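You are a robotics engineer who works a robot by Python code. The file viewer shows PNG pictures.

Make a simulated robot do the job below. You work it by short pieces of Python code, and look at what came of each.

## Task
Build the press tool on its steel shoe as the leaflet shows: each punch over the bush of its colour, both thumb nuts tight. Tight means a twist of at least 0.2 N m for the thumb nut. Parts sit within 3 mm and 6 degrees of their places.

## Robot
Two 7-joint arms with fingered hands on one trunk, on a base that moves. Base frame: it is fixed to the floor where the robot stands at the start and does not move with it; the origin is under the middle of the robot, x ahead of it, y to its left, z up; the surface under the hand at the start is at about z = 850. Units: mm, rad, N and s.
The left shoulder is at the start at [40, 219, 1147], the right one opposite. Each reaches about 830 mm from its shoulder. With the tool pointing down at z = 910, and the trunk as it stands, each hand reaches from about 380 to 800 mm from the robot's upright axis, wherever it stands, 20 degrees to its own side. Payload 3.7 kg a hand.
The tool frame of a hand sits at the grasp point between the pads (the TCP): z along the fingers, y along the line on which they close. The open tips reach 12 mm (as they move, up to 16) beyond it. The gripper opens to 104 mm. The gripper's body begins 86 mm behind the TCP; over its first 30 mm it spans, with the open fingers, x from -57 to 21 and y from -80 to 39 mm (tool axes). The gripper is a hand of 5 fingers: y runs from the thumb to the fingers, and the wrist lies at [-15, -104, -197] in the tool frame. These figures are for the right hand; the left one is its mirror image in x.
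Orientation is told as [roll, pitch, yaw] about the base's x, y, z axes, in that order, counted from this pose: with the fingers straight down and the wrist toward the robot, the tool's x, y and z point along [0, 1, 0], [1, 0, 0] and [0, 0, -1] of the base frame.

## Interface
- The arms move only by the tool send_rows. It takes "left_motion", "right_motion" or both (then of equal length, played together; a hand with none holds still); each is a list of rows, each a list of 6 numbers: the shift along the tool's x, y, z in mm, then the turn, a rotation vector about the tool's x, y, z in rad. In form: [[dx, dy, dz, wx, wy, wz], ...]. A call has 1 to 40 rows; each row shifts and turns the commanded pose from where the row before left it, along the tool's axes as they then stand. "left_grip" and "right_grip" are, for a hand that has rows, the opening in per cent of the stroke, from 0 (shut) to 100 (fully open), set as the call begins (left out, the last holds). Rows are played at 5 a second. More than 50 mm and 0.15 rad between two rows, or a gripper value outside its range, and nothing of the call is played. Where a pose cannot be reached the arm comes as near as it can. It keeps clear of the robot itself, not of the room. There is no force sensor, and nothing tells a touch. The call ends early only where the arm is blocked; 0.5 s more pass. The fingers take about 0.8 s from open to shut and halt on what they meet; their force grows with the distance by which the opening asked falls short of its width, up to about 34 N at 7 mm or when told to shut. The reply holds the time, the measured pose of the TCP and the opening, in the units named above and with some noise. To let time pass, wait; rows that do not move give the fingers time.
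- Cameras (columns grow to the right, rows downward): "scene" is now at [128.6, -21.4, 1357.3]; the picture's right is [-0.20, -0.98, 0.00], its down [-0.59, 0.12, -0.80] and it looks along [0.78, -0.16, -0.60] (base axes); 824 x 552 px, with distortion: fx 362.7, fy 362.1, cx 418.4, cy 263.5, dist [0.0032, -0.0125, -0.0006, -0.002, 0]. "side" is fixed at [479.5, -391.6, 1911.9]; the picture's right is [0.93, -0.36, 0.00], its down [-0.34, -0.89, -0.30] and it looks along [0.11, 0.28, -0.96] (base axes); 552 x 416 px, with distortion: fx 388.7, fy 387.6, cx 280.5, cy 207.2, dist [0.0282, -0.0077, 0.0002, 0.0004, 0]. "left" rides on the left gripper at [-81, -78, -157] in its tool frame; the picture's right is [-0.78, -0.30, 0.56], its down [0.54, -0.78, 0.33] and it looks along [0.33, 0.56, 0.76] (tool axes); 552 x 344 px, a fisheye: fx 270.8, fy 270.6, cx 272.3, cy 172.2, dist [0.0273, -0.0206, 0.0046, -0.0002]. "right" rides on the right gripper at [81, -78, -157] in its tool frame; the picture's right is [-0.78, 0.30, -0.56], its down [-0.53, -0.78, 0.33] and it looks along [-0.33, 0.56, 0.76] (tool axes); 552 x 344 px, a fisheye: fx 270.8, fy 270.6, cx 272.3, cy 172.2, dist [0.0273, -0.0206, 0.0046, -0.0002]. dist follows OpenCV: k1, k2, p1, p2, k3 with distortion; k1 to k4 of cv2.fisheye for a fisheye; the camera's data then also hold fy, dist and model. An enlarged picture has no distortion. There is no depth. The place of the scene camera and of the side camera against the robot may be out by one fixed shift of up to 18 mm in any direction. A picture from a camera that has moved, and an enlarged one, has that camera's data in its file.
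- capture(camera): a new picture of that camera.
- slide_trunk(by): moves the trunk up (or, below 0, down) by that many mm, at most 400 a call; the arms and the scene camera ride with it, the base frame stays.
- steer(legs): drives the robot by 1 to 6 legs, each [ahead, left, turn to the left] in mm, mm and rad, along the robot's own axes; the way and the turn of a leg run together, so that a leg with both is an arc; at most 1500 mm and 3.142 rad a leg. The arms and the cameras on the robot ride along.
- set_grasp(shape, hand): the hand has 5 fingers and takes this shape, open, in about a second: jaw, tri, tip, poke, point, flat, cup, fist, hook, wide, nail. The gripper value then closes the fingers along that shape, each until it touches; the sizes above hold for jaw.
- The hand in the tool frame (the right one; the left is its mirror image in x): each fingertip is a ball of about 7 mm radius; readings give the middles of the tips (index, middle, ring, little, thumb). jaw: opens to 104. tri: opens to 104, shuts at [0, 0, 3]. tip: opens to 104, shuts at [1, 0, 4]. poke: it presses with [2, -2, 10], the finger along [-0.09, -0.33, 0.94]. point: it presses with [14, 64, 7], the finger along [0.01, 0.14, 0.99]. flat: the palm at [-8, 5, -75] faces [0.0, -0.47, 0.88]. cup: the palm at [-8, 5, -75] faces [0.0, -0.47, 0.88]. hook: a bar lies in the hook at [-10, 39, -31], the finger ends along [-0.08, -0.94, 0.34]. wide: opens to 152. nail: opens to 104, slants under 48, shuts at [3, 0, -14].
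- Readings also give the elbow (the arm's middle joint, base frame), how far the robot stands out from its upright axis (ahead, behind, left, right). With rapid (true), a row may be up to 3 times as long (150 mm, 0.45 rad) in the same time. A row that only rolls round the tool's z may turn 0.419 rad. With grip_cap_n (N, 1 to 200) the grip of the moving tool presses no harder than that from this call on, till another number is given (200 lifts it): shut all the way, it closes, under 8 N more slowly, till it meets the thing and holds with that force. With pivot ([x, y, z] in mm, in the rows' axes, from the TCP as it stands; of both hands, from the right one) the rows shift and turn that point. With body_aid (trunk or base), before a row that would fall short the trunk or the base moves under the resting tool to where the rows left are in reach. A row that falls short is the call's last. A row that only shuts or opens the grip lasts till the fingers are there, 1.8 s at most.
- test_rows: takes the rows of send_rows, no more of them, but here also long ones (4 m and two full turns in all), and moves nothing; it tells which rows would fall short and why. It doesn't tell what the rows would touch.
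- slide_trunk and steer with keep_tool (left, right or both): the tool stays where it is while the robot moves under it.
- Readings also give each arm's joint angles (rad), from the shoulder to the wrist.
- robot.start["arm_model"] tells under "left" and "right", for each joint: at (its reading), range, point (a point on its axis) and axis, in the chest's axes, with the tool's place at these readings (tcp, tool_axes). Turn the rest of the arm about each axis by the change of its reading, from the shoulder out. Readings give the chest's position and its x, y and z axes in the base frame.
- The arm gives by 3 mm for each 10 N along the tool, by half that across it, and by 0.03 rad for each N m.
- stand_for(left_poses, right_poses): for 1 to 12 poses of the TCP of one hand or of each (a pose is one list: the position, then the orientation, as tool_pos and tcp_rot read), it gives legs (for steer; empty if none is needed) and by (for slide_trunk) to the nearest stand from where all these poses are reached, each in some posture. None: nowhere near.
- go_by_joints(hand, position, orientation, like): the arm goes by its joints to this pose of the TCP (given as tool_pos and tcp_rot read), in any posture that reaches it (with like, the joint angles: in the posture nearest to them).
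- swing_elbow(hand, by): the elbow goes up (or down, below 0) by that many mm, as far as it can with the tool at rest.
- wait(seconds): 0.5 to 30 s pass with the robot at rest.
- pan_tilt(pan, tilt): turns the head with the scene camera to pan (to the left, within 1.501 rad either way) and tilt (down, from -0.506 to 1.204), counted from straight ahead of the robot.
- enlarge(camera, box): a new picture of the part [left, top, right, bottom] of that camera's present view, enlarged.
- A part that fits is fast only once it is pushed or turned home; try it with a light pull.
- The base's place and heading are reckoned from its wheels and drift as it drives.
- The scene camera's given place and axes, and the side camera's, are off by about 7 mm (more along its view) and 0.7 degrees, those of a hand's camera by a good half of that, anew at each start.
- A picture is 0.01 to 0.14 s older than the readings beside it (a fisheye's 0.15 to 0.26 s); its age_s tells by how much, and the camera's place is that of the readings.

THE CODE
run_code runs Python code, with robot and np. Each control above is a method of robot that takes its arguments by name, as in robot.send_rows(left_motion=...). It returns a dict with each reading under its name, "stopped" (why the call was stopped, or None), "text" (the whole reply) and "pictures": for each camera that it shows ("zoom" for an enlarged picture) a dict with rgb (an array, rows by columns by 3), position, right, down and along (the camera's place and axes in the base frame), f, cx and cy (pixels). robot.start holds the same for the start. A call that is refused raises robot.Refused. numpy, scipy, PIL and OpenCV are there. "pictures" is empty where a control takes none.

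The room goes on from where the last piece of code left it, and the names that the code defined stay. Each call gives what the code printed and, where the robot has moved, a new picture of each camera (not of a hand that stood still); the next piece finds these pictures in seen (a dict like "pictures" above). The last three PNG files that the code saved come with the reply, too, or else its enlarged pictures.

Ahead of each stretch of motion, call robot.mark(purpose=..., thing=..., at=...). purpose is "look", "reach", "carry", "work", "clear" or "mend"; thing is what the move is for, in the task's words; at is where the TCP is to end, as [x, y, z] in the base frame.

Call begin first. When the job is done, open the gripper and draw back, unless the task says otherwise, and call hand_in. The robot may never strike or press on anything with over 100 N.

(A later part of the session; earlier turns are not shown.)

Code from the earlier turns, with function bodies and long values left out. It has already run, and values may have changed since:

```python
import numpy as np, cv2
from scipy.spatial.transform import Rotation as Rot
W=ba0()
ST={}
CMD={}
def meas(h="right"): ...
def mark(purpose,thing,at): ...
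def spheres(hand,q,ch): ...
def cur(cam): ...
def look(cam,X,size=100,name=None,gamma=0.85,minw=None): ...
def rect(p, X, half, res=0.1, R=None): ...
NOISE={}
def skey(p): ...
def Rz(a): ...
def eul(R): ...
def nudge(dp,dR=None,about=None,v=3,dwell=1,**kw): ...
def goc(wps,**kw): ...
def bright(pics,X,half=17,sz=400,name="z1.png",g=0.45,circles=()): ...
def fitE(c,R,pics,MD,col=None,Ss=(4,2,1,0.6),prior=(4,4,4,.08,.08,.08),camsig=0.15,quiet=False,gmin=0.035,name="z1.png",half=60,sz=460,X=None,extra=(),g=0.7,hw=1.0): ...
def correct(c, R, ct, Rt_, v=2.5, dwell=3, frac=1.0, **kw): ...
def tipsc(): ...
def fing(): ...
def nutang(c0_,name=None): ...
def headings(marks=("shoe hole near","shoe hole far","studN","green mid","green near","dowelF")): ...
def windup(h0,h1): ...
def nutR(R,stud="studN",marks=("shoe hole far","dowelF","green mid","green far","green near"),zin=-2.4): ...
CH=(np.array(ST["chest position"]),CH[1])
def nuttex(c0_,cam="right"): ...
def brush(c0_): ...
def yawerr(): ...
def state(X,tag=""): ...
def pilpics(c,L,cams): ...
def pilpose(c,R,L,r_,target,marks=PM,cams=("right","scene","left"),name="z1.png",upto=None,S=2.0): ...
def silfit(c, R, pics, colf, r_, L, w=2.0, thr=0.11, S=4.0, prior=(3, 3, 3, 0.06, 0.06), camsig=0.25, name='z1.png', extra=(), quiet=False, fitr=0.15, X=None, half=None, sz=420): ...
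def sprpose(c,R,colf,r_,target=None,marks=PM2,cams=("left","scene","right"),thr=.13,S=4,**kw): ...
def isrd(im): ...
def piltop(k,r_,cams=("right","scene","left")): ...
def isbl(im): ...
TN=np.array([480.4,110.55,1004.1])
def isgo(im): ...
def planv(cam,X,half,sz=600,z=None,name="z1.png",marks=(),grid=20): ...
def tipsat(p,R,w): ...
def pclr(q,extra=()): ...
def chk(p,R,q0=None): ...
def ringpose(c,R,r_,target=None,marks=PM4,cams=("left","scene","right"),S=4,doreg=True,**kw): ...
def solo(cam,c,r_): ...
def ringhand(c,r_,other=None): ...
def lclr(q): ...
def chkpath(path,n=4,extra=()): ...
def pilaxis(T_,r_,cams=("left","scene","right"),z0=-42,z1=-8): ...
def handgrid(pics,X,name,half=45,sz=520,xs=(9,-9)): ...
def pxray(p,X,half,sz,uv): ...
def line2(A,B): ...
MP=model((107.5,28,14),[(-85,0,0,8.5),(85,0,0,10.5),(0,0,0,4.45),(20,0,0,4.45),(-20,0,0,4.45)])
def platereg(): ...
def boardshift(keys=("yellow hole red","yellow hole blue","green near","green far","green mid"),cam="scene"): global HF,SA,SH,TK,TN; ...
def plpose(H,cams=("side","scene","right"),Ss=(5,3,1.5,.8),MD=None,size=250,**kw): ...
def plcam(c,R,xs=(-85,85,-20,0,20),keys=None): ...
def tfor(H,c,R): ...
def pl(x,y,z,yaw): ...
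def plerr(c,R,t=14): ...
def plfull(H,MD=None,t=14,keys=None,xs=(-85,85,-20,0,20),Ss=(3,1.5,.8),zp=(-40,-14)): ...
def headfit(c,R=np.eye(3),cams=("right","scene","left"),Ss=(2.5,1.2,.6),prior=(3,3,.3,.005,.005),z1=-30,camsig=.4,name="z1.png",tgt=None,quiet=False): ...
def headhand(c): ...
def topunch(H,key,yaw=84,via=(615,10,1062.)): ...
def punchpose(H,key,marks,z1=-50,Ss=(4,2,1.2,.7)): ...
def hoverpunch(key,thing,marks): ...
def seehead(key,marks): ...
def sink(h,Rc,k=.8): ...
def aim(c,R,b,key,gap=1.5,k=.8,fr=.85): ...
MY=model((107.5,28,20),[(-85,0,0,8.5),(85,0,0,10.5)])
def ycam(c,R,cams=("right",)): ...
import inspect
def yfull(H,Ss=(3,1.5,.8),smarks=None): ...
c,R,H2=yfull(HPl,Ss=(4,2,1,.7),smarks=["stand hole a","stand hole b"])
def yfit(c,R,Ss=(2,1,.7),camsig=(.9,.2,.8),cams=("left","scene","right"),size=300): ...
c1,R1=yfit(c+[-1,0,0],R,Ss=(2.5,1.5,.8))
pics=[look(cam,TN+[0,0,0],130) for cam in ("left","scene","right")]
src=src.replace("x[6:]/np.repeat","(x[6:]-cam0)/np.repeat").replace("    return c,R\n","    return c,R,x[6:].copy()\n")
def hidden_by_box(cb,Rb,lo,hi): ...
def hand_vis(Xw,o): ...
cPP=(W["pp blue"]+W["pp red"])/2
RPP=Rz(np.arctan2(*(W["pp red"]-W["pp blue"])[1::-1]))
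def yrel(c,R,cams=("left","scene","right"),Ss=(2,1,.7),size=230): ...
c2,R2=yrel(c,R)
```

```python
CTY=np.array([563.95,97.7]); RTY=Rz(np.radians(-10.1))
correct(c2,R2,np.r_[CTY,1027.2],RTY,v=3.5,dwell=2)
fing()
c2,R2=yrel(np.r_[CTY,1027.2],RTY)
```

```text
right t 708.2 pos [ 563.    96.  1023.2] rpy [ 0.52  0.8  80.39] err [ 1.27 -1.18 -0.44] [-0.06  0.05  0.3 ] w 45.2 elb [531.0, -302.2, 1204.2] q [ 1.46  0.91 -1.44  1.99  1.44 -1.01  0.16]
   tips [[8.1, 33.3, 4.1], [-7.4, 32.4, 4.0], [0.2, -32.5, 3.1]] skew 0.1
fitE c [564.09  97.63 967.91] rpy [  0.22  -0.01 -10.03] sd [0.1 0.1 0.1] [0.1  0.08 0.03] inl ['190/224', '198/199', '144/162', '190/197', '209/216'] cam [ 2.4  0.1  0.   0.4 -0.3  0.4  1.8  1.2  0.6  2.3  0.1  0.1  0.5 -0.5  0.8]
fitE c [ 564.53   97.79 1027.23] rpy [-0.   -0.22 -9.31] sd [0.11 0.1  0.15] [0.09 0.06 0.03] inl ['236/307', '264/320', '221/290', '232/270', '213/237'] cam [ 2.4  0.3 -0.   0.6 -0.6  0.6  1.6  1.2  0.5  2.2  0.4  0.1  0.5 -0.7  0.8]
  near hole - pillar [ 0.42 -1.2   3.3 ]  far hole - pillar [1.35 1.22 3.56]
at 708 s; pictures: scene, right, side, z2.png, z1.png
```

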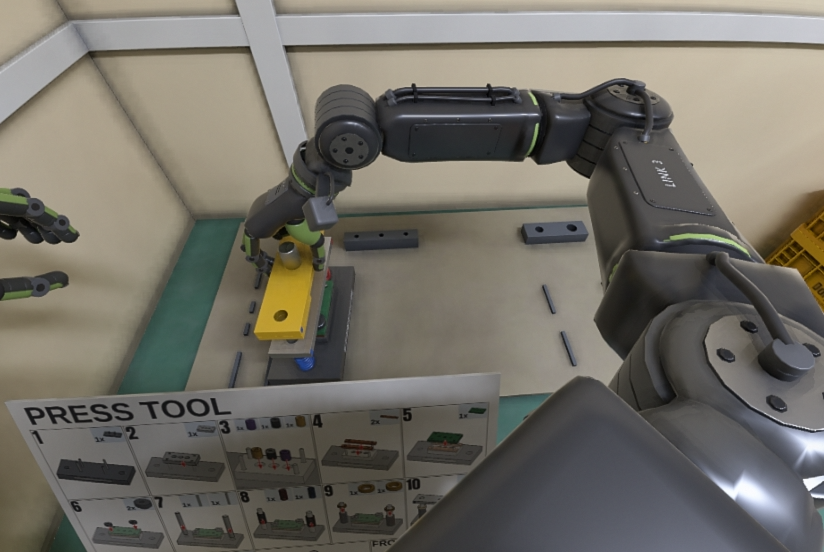

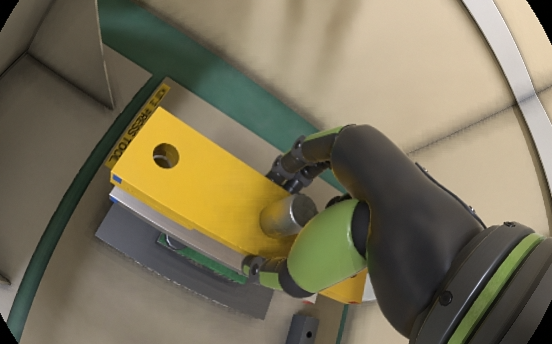

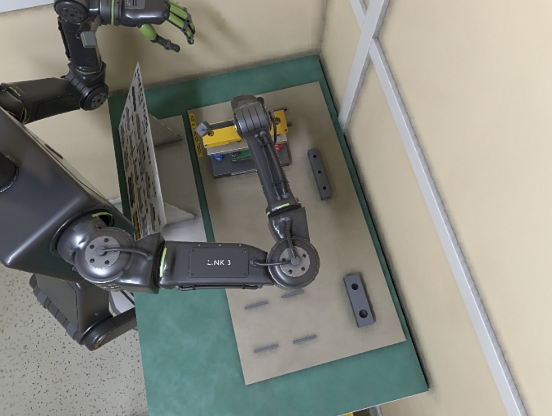

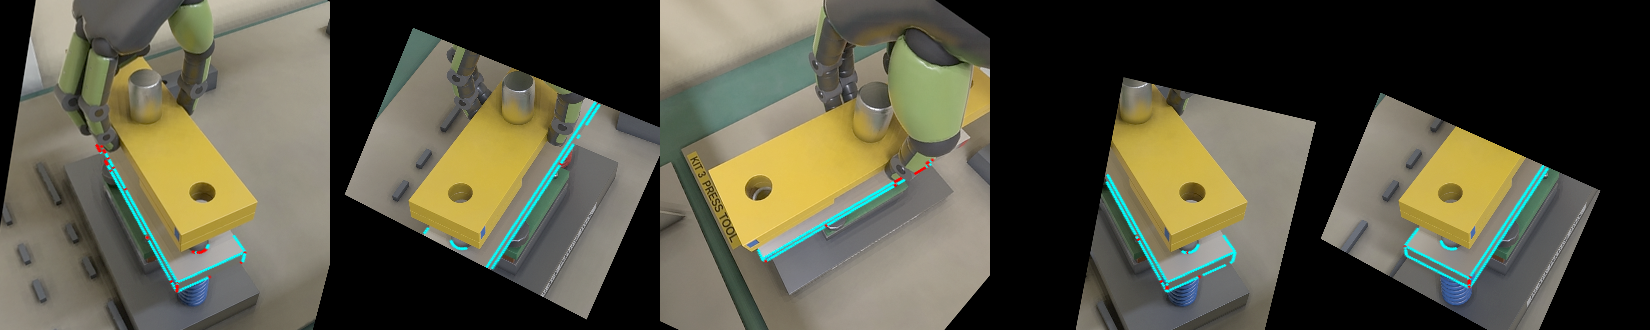

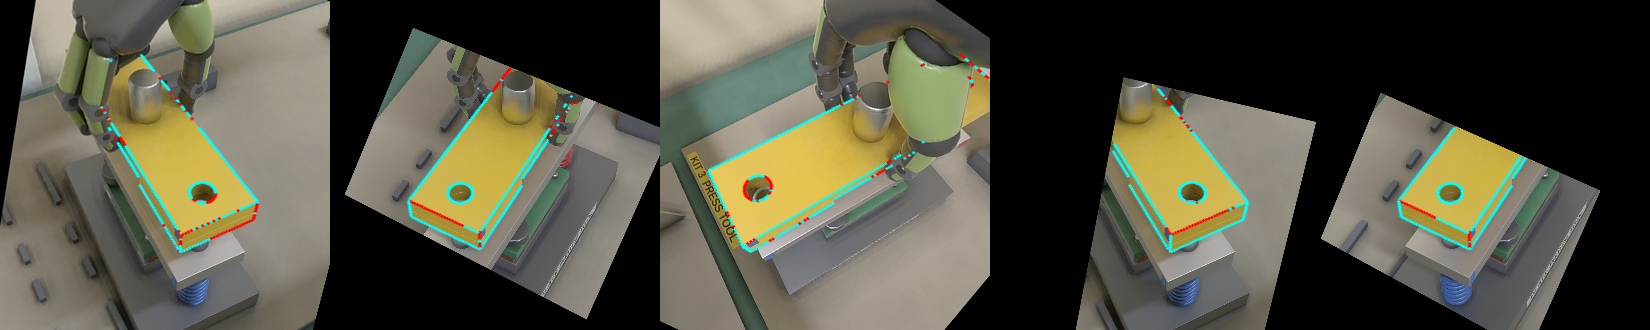

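```python
correct(c2,R2,np.r_[CTY,1024.8],RTY,v=1.5,dwell=2,frac=0.9)
fing()
c2,R2=yrel(np.r_[CTY,1024.8],RTY)
```

```text
right t 709.3 pos [ 563.2   96.6 1019.1] rpy [ 0.63  0.8  79.35] err [ 2.09 -0.51 -2.11] [-0.08 -0.03 -0.03] w 45.2 elb [529.8, -299.6, 1203.7] q [ 1.45  0.91 -1.44  1.99  1.42 -1.01  0.19]
   tips [[8.1, 33.3, 4.1], [-7.4, 32.4, 4.0], [0.2, -32.5, 3.1]] skew 0.1
fitE c [564.09  97.64 967.91] rpy [  0.2   -0.02 -10.01] sd [0.1 0.1 0.1] [0.11 0.08 0.03] inl ['184/220', '193/194', '74/85', '184/191', '202/209'] cam [ 2.3  0.1  0.1  0.2 -0.3  0.6  2.4 -1.1 -0.5  2.3  0.2  0.2  0.6 -0.4  0.7]
fitE c [ 564.11   98.72 1023.63] rpy [ -0.1   -0.06 -10.44] sd [0.11 0.1  0.15] [0.09 0.06 0.03] inl ['239/308', '262/325', '131/200', '219/270', '209/240'] cam [ 2.   0.1 -0.2  0.6 -0.8  0.7  2.7 -0.  -0.1  1.9  0.1 -0.   0.7 -0.8  0.7]
  near hole - pillar [ 0.22  1.36 -0.06]  far hole - pillar [ 0.59  0.47 -0.28]
at 709 s; pictures: scene, right, side, z2.png, z1.png
```

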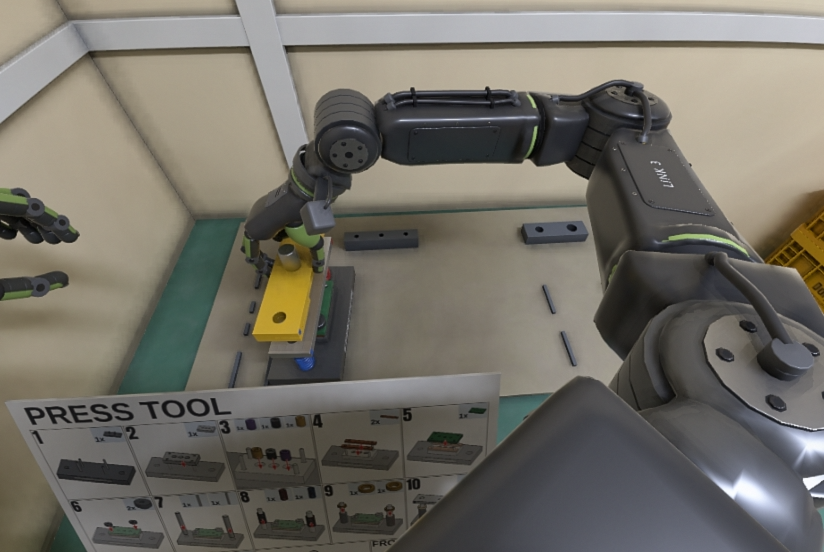

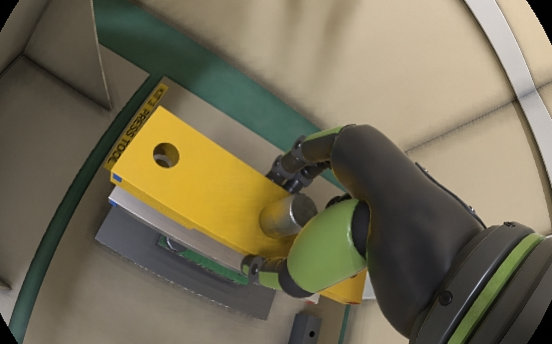

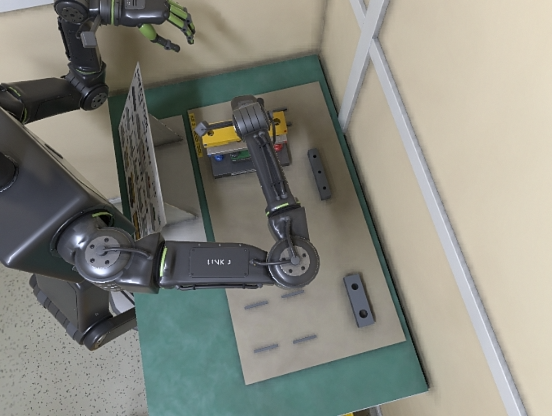

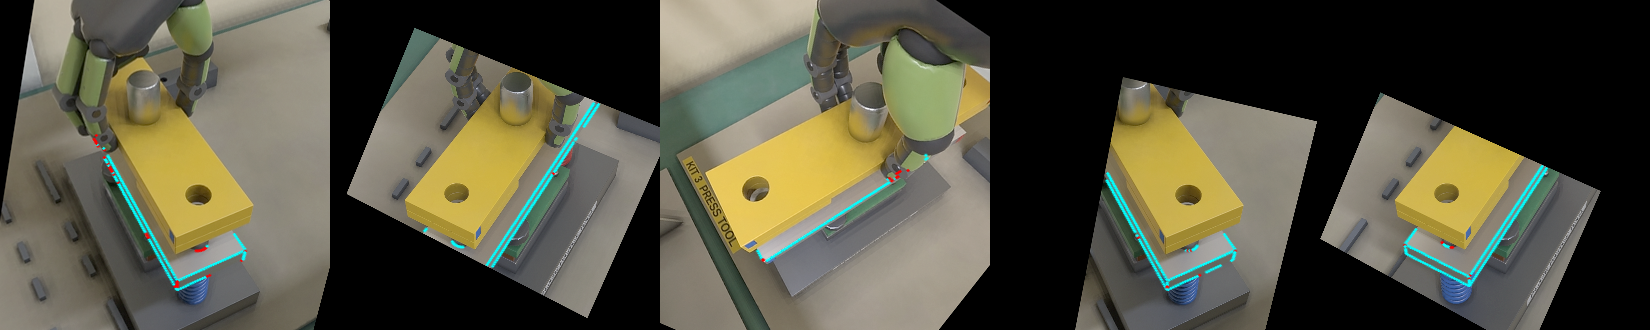

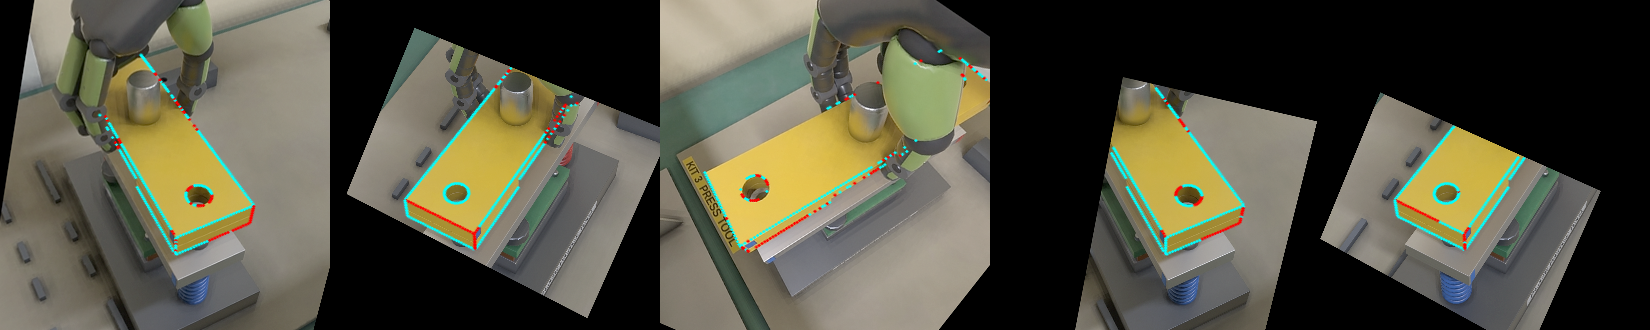

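```python
p0,R0_=CMD["right"]
goc([(p0+[-0.3,-0.8,-1.2],R0_),(p0+[-0.4,-0.9,-4.6],R0_)],v=1.6,rnd=0.5,ramp=1,dwell=2)
fing()
c2,R2=yrel(np.r_[CTY,1019.3],RTY)
```

```text
right t 710.8 pos [ 560.4   95.1 1016. ] rpy [ 0.63  0.8  79.35] err [-0.31 -1.11 -0.61] [-0.08 -0.03 -0.03] w 45.2 elb [528.5, -300.0, 1198.7] q [ 1.44  0.92 -1.44  2.    1.41 -1.    0.19]
   tips [[8.1, 33.3, 4.1], [-7.4, 32.4, 4.0], [0.2, -32.5, 3.1]] skew 0.1
fitE c [564.09  97.64 967.91] rpy [  0.17  -0.09 -10.01] sd [0.1 0.1 0.1] [0.11 0.09 0.03] inl ['184/203', '177/184', '74/81', '164/169', '190/195'] cam [ 2.3  0.   0.3 -0.1 -0.3  0.5  1.7 -1.  -0.5  2.2  0.2  0.4  0.6 -0.6  0.9]
fitE c [ 562.12   97.22 1019.79] rpy [ -0.08  -1.91 -10.31] sd [0.11 0.1  0.15] [0.1  0.06 0.03] inl ['236/308', '265/313', '89/127', '249/271', '226/242'] cam [ 2.2  0.2  0.2  0.5 -0.5  0.8  1.5 -1.3 -0.6  2.1  0.3  0.3  0.5 -0.6  0.9]
  near hole - pillar [-1.12 -0.44 -6.63]  far hole - pillar [-0.78 -0.95 -1.37]
at 711 s; pictures: scene, right, side, z2.png, z1.png
```

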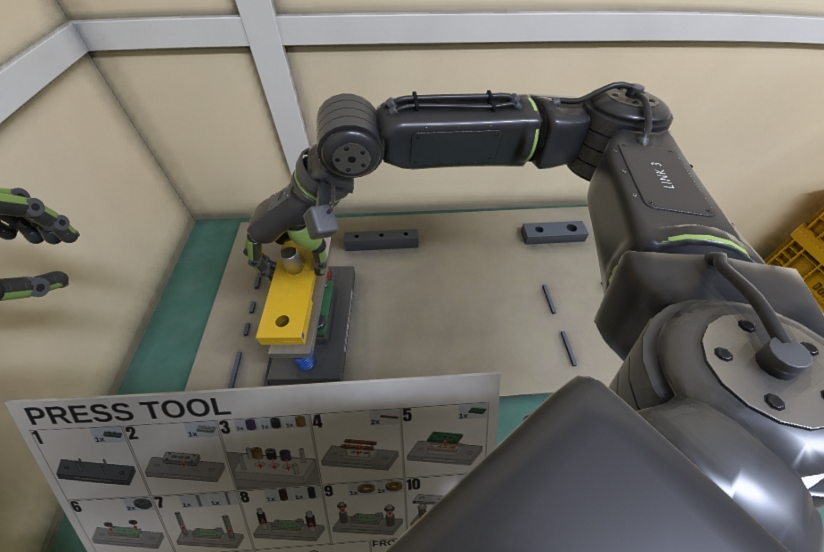

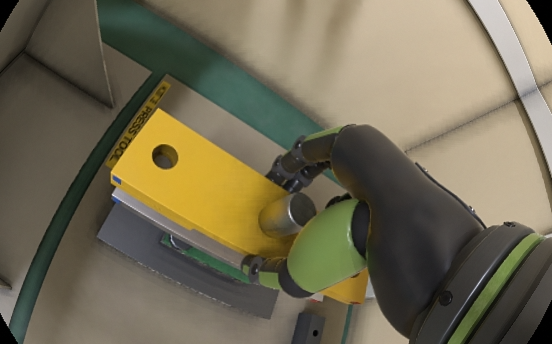

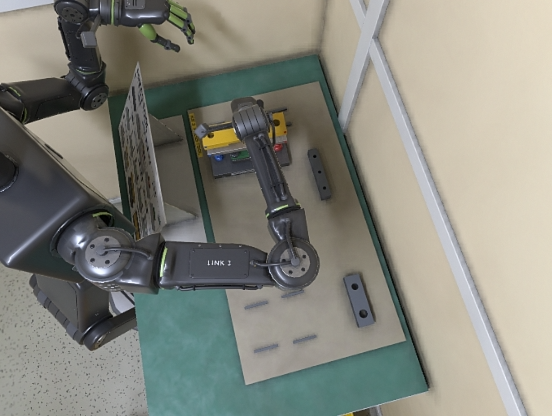

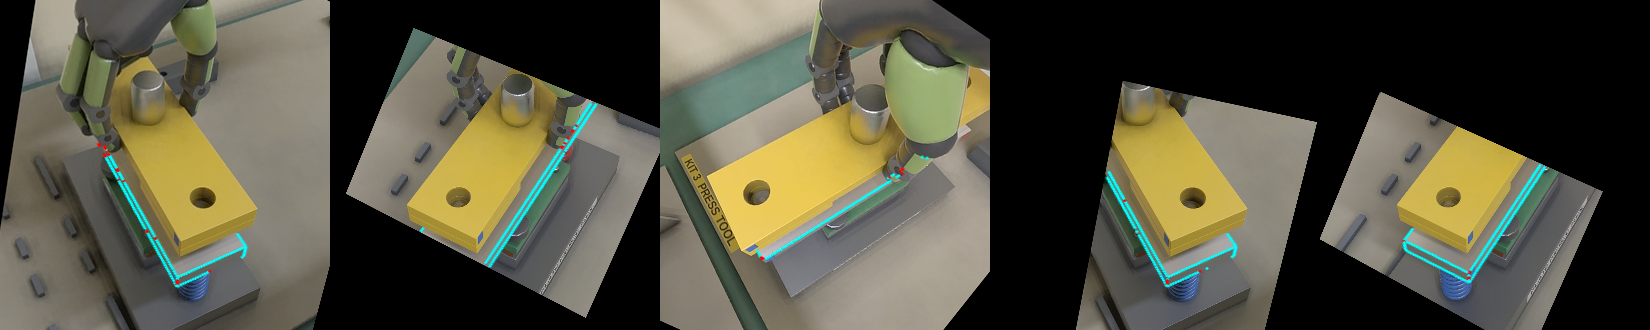

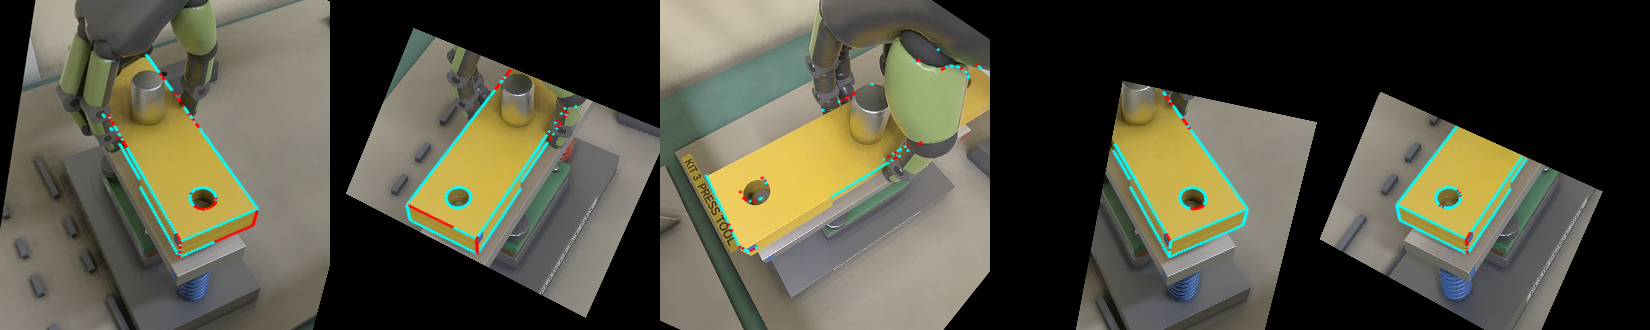

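```python
nudge([1.5,0.7,0],dR=Rz(np.radians(0.25)),about=c2,v=0.8,dwell=2)
fing()
c2,R2=yrel(np.r_[CTY,1019.3]+[-0.5,0,0],Rot.from_rotvec(RTY@[0,np.radians(-0.8),0]).as_matrix()@RTY,Ss=(2.5,1.5,1,.7))
```

```text
right t 712.2 pos [ 562.8   96.5 1016.2] rpy [ 0.63  0.8  79.41] err [ 0.58 -0.41 -0.41] [-0.08 -0.03 -0.22] w 44.8 elb [528.8, -298.6, 1202.5] q [ 1.44  0.91 -1.44  1.99  1.41 -1.    0.18]
   tips [[8.1, 33.3, 4.1], [-8.6, 33.0, 4.6], [0.5, -32.8, 3.1]] skew -0.7
fitE c [564.1   97.63 967.9 ] rpy [  0.23  -0.   -10.09] sd [0.1 0.1 0.1] [0.1  0.08 0.03] inl ['185/212', '183/186', '137/153', '167/175', '190/195'] cam [ 2.1  0.1  0.9 -0.1 -0.4  0.8  1.4  1.3  0.5  2.2  0.1  0.6  0.4 -0.6  1.1]
fitE c [ 564.72   97.81 1020.8 ] rpy [ -0.36   1.17 -11.12] sd [0.11 0.1  0.15] [0.09 0.06 0.03] inl ['239/318', '269/319', '203/285', '220/265', '221/236'] cam [ 2.1  0.3  0.7  0.2 -0.6  0.9  1.5  1.2  0.7  2.2  0.3  0.5  0.2 -0.7  1. ]
  near hole - pillar [ 0.6   1.42 -1.06]  far hole - pillar [ 0.55 -1.44 -4.94]
at 712 s; pictures: scene, side, z2.png, z1.png
```

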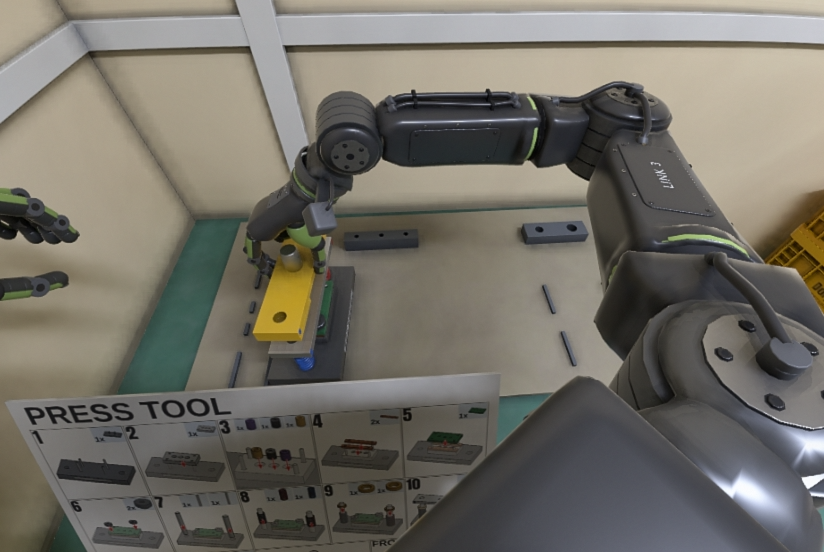

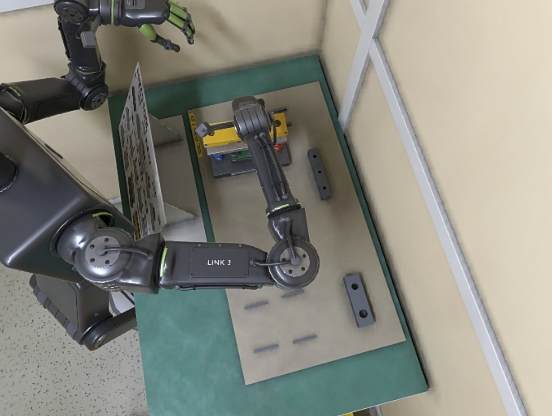

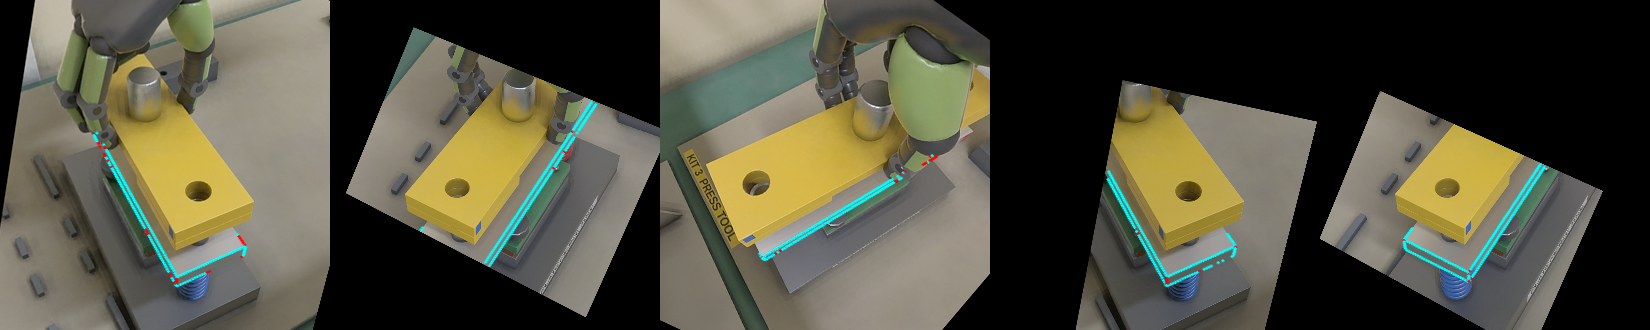

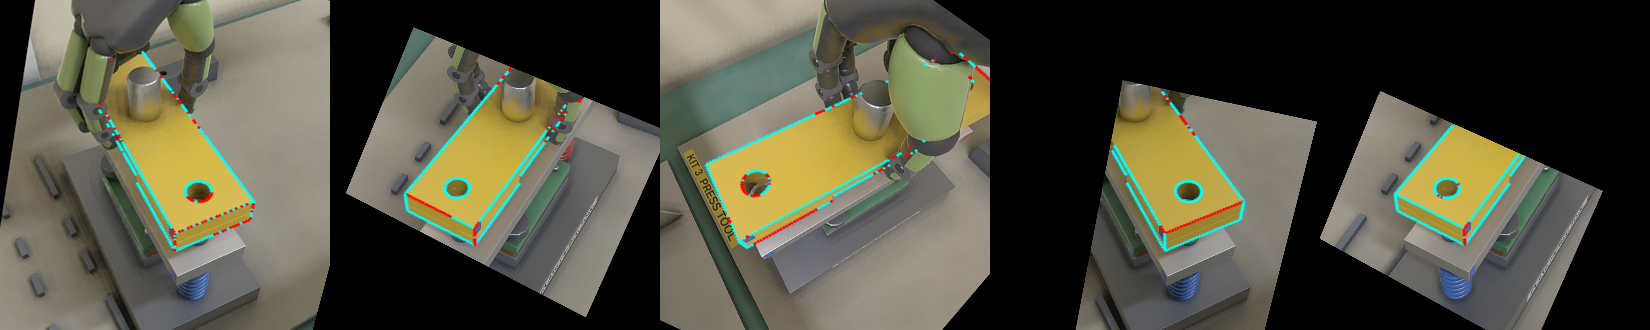

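```python
p0,R0_=CMD["right"]; Rn=Rz(np.radians(0.8))@R0_
goc([(p0+[-0.2,0,-0.8],Rn),(p0+[-0.2,0,-3.0],Rn)],v=1.0,rnd=0.3,ramp=1,dwell=2)
fing()
c2,R2=yrel(np.r_[CTY,1017.5],RTY,Ss=(2.5,1.5,1,.7))
```

```text
right t 713.7 pos [ 563.3   96.6 1014. ] rpy [ 0.86  0.86 80.33] err [ 1.28 -0.31  0.39] [-0.1   0.2  -0.11] w 44.8 elb [529.5, -295.7, 1202.2] q [ 1.44  0.91 -1.44  1.98  1.42 -1.    0.15]
   tips [[8.1, 33.3, 4.1], [-9.5, 32.7, 4.6], [0.5, -32.8, 3.1]] skew -1.0
fitE c [564.1   97.64 967.9 ] rpy [  0.22  -0.04 -10.15] sd [0.1 0.1 0.1] [0.11 0.09 0.03] inl ['174/205', '183/188', '130/148', '168/179', '189/193'] cam [ 2.2 -0.   0.6 -0.1 -0.3  0.4  0.8  0.2  0.6  2.2  0.   0.5  0.4 -0.8  1.1]
fitE c [ 564.27   98.   1017.74] rpy [ -0.45   0.93 -10.75] sd [0.11 0.1  0.15] [0.09 0.06 0.03] inl ['245/315', '275/319', '180/276', '238/268', '217/238'] cam [ 2.   0.2  0.4  0.1 -0.6  0.5  1.3  0.1  1.   1.9  0.2  0.4  0.  -0.8  0.9]
  near hole - pillar [ 0.11  1.02 -4.48]  far hole - pillar [ 0.28 -0.75 -7.64]
at 714 s; pictures: scene, right, side, z2.png, z1.png
```

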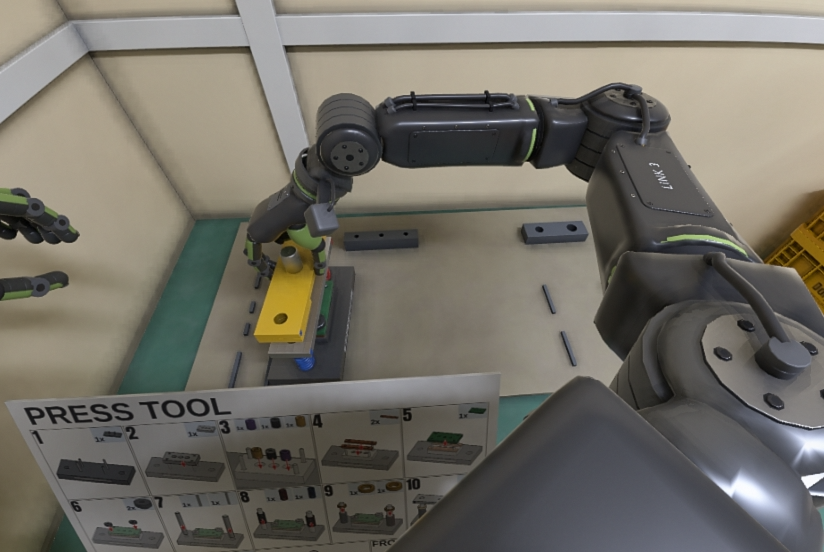

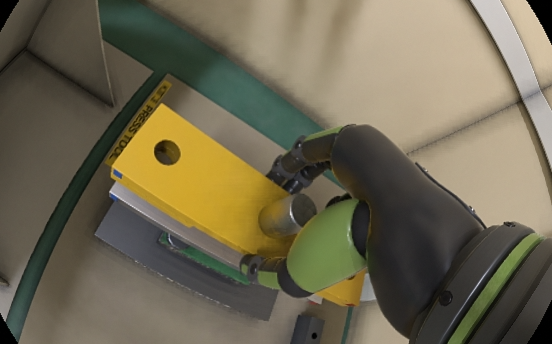

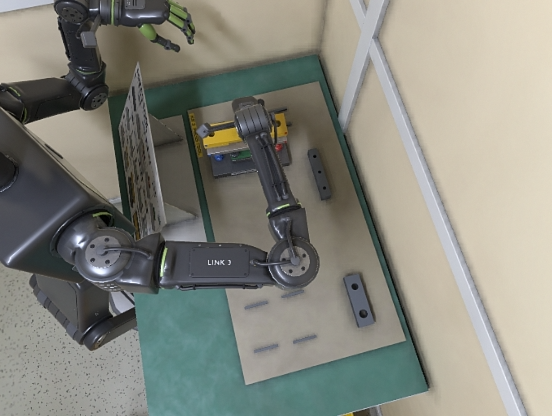

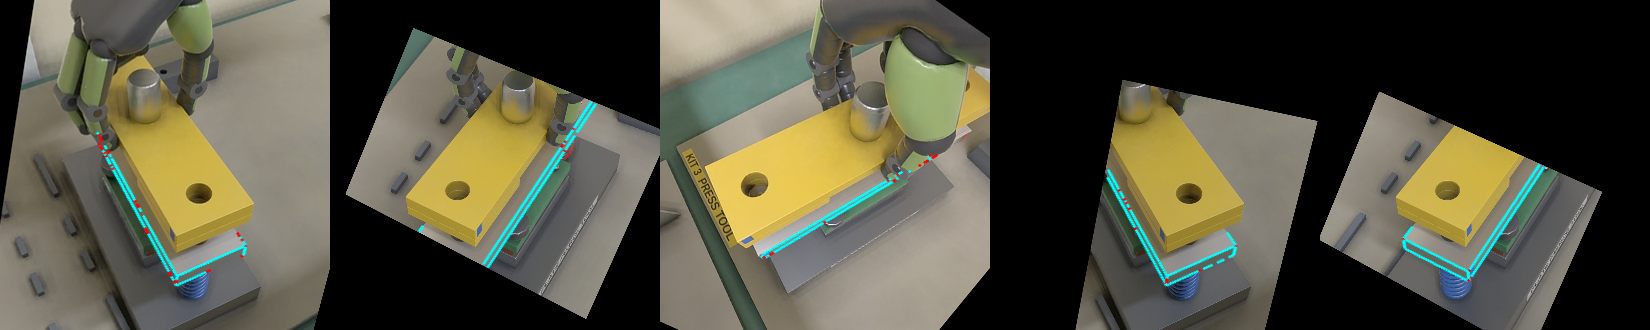

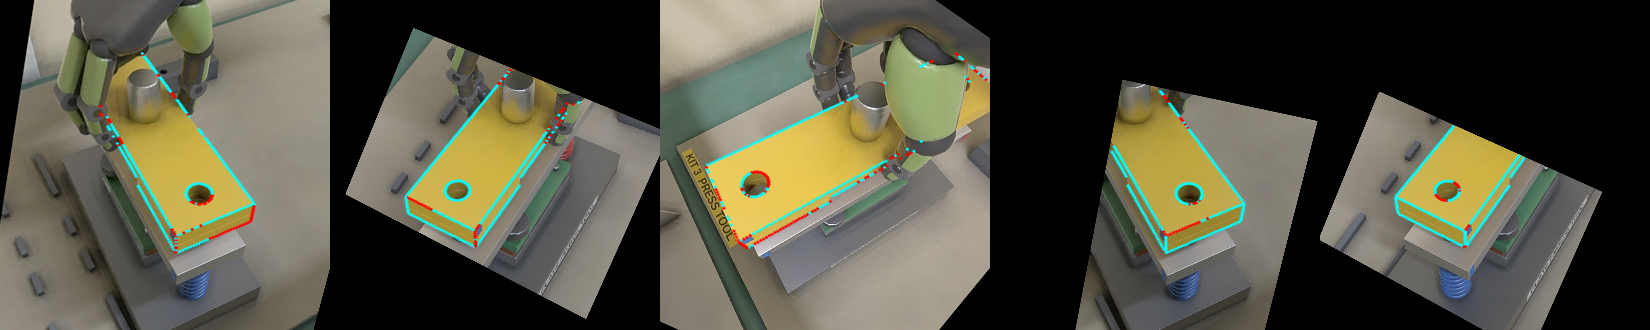

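```python
p0,R0_=CMD["right"]; Rn=Rot.from_rotvec(RTY@[0,np.radians(-0.5),0]).as_matrix()@Rz(np.radians(0.5))@R0_
goc([(p0+[-0.1,0,-6],Rn),(p0+[-0.1,0,-16],Rn)],v=3.0,rnd=1,ramp=1,dwell=1)
fing()
c2,R2=yrel(np.r_[CTY,1001.7],RTY,Ss=(2.5,1.5,1,.7))
```

```text
right t 715.6 pos [564.1  95.7 997.5] rpy [ 0.4   0.92 80.84] err [ 2.18 -1.21 -0.11] [-0.14  0.25 -0.09] w 44.9 elb [529.7, -298.0, 1193.0] q [ 1.4   0.91 -1.45  1.98  1.39 -0.97  0.14]
   tips [[8.1, 33.3, 4.1], [-9.5, 32.7, 4.6], [0.5, -32.8, 3.1]] skew -1.0
fitE c [564.1   97.63 967.91] rpy [  0.45  -0.04 -10.14] sd [0.1 0.1 0.1] [0.11 0.1  0.03] inl ['126/184', '142/156', '124/133', '121/161', '173/178'] cam [ 2.1  0.2  1.  -0.1 -0.5  0.6  0.5  1.4  0.5  2.2 -0.2 -1.   0.3 -0.8  1.3]
fitE c [ 564.51   98.29 1001.26] rpy [ -0.39   0.34 -10.32] sd [0.12 0.1  0.16] [0.09 0.06 0.03] inl ['248/311', '286/316', '211/288', '221/251', '227/242'] cam [ 1.7  0.3  0.7  0.1 -0.6  0.8  1.   1.3  0.4  2.2 -0.2 -0.9  0.  -0.7  1.3]
  near hole - pillar [  0.44   0.67 -21.84]  far hole - pillar [  0.86   0.14 -23.24]
at 716 s; pictures: scene, right, side, z2.png, z1.png
```

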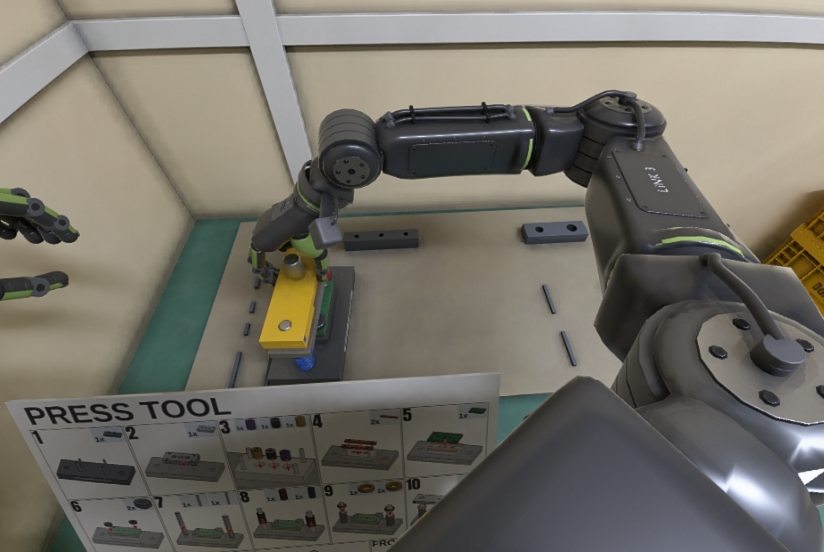

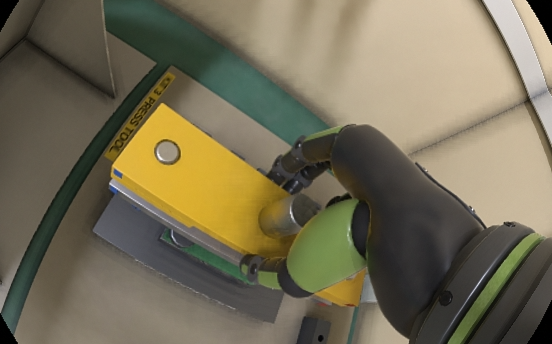

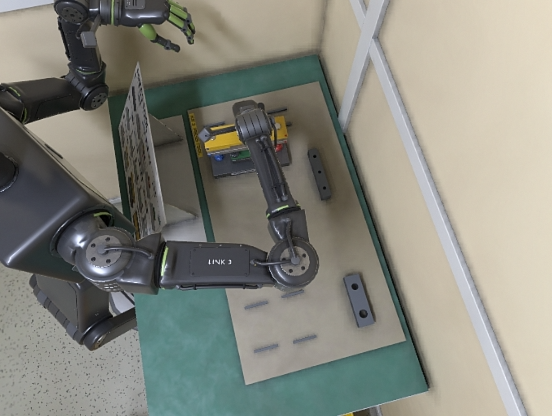

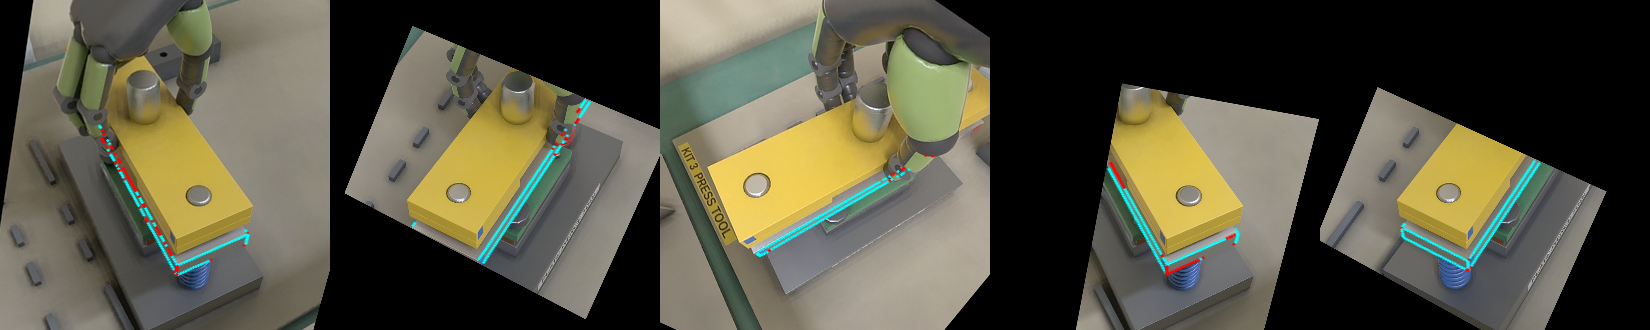

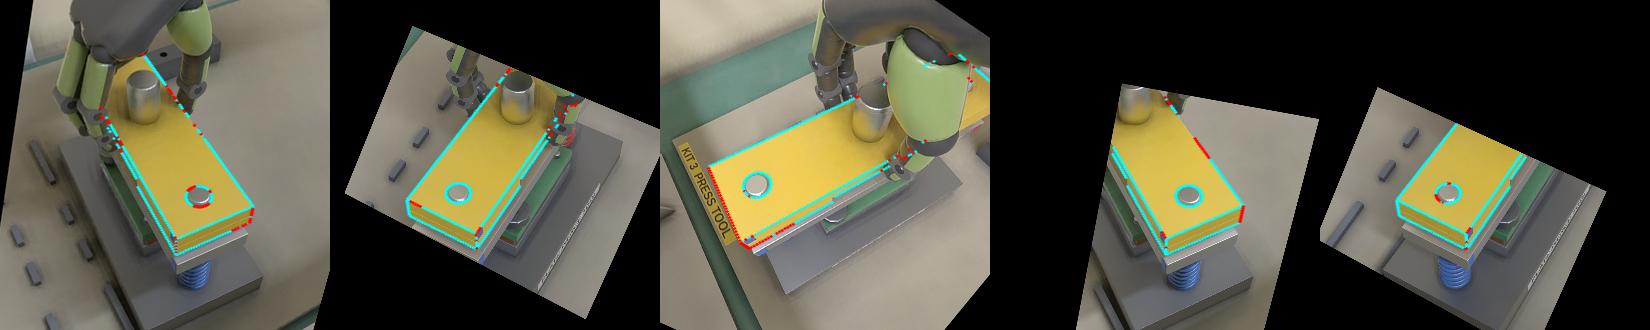

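```python
p0,R0_=CMD["right"]
goc([(p0+[-0.3,-0.2,-14.6],R0_)],v=2.8,ramp=2,dwell=2)
fing()
c2,R2=yrel(np.r_[CTY,987.6],RTY,Ss=(2,1,.7))
pics=[look(cam,[480,113,968],110) for cam in ("left","scene","right")]
bright(pics,np.array([480,113,965.]),half=55,sz=500,name="z3.png",g=0.7)
```

```text
right t 717.7 pos [562.2  97.8 985.4] rpy [ 0.4   0.69 81.13] err [0.58 1.09 2.39] [0.09 0.21 0.2 ] w 44.9 elb [528.4, -297.7, 1185.3] q [ 1.36  0.91 -1.47  1.97  1.35 -0.93  0.14]
   tips [[8.5, 32.9, 3.7], [-9.5, 32.7, 4.6], [0.2, -32.6, 3.9]] skew -0.6
fitE c [564.1   97.64 967.91] rpy [-0.03 -0.02 -9.82] sd [0.1 0.1 0.1] [0.16 0.12 0.04] inl ['73/84', '63/67', '62/66', '68/73', '84/86'] cam [ 2.  -0.6  0.9 -0.6 -0.8 -0.5  0.5 -1.2 -0.4  2.1 -0.6  0.8  0.7 -1.4  0.6]
fitE c [563.72  97.83 987.99] rpy [-0.42  0.23 -9.22] sd [0.11 0.1  0.15] [0.09 0.06 0.03] inl ['214/294', '241/301', '242/283', '217/261', '191/228'] cam [ 1.6 -0.5  0.6  0.2 -1.1  0.   1.  -1.2 -0.4  1.6 -0.5  0.6  0.4 -1.3  0.5]
  near hole - pillar [ -0.59  -1.4  -35.27]  far hole - pillar [  0.38   1.27 -36.35]
at 718 s; pictures: scene, right, side, z2.png, z1.png, z3.png
```

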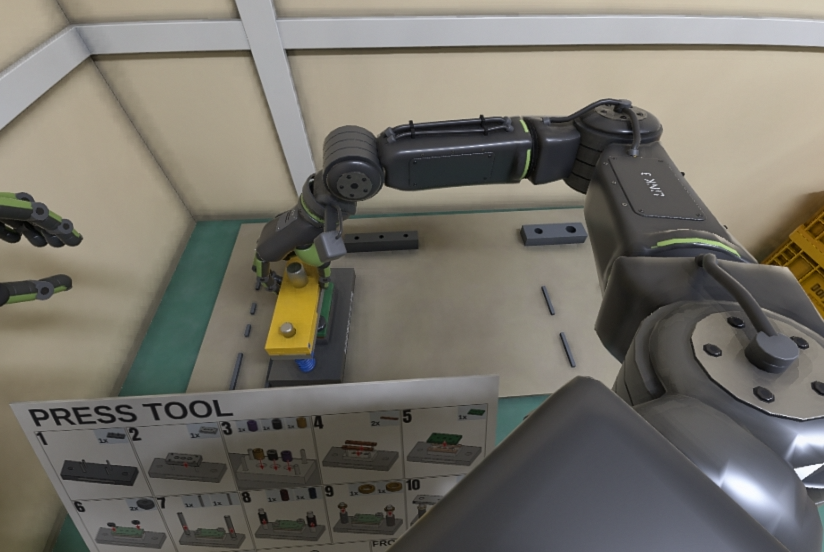

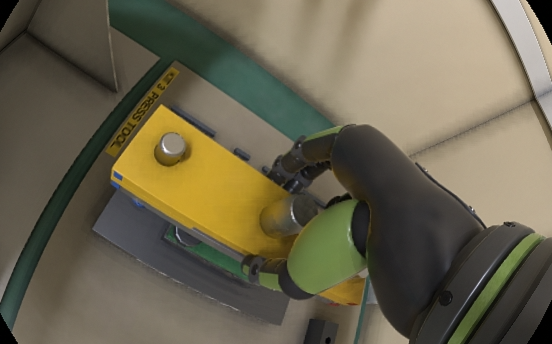

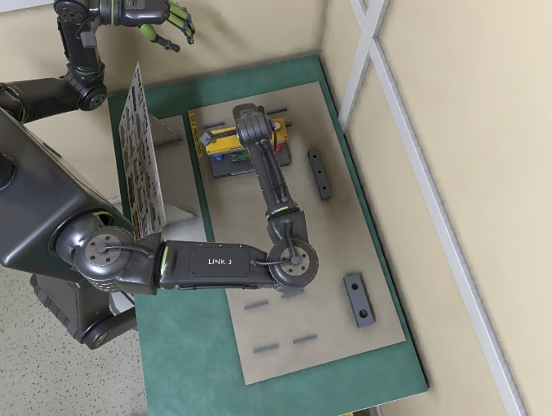

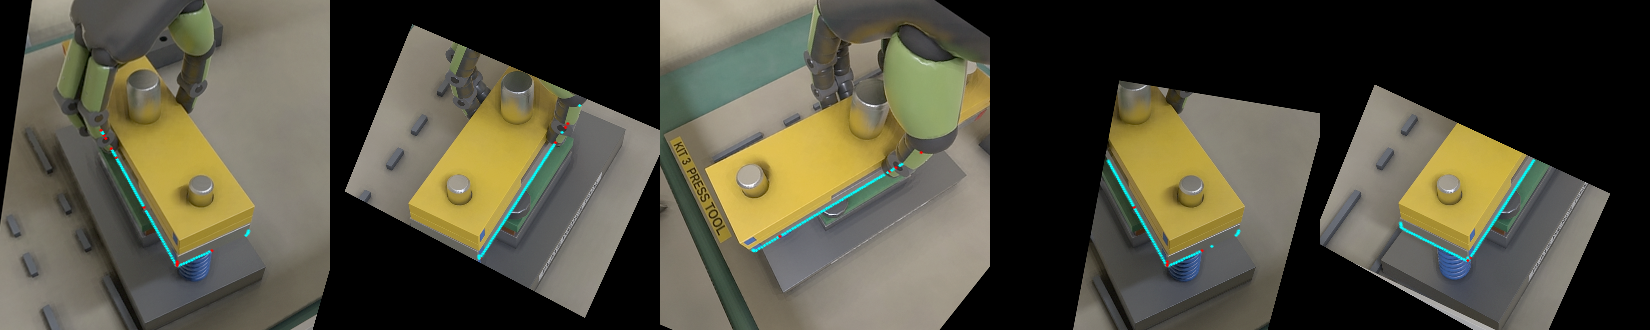

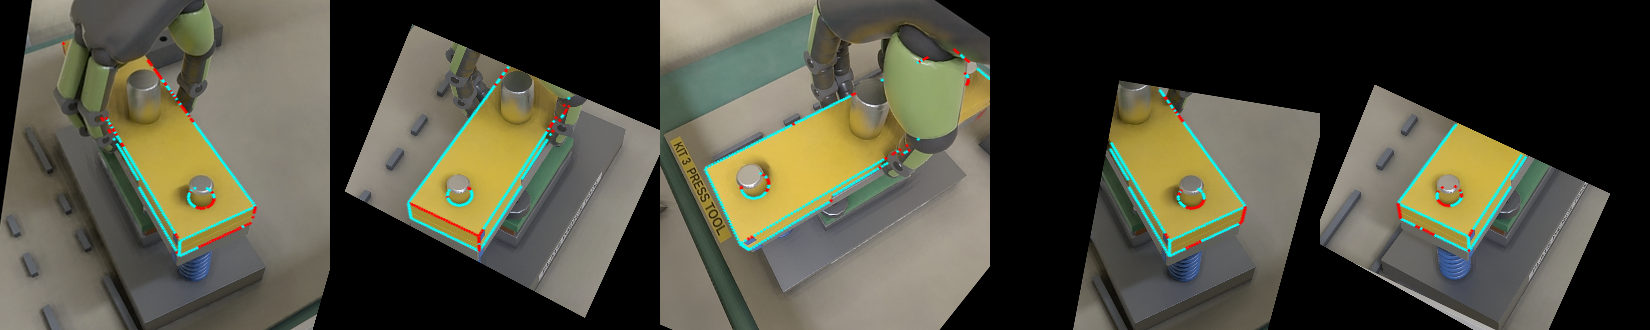

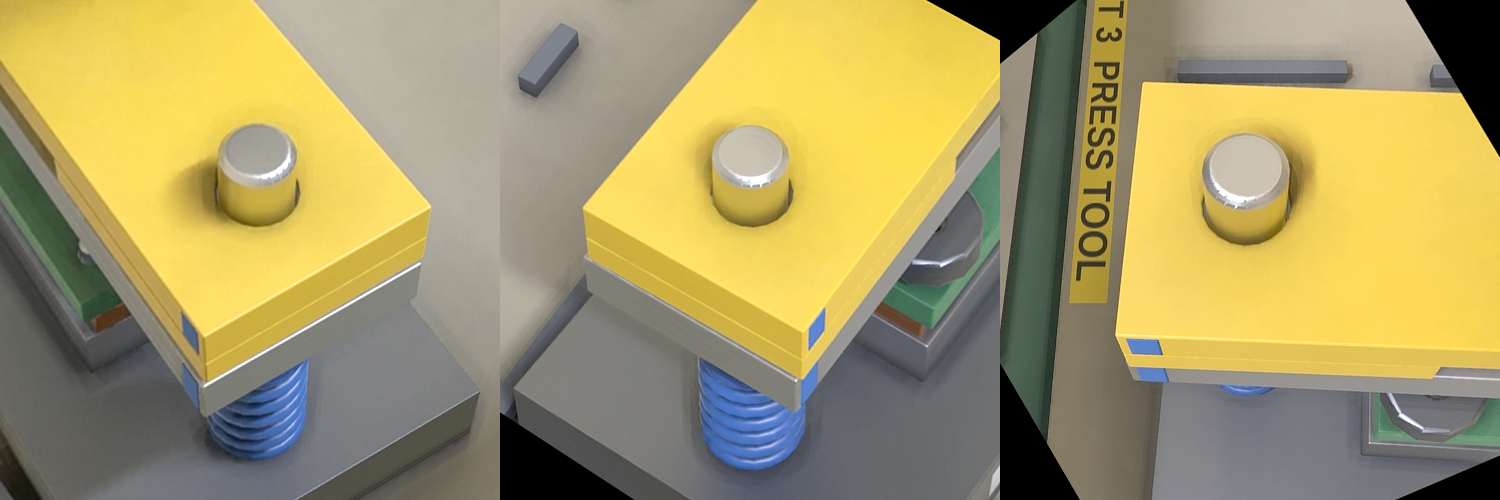

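```python
p0,R0_=CMD["right"]
pe=np.array([505,-170,1110.])
chkpath([(p0+[0,0,85],R0_),(pe,R0_)])
mark("clear","yellow top plate",pe.tolist())
goc([(p0+[0,0,1.5],R0_)],v=0.6,ramp=1,dwell=1,grip=70)
fing()
goc([(p0+[0,0,92],R0_),(pe,R0_)],v=26,rnd=22,ramp=3,dwell=1,grip=80)
```

```text
[ 562.   97. 1068.] leaflet,wall,thin,thick,..,left,ik [ 96. 192.  73.  51. 111.  -0.] [ 1.5   0.9  -1.39  1.98  1.5  -1.08  0.14]
[ 505. -170. 1110.] leaflet,wall,thin,thick,..,left,ik [107. 217.  84.  69. 161.  -0.] [ 1.59  1.85 -1.3   2.28  2.06 -1.24 -0.51]
right t 719.7 pos [561.9  97.3 985.6] rpy [ 0.29  0.86 81.19] err [0.28 0.59 1.09] [-0.1   0.13  0.26] w 72.3 elb [528.4, -297.7, 1185.3] q [ 1.36  0.91 -1.47  1.97  1.36 -0.94  0.13]
   tips [[9.5, 43.7, 3.9], [-8.7, 44.0, 4.1], [0.7, -45.6, 2.6]] skew -0.2
right t 723.7 pos [ 509.  -171.4 1109. ] rpy [ 0.29  0.86 81.3 ] err [ 4.  -1.4 -1. ] [-0.1   0.13  0.37] w 82.3 elb [318.8, -486.9, 1231.7] q [ 1.58  1.83 -1.25  2.25  2.09 -1.27 -0.51]
at 724 s; pictures: scene, right, side
```

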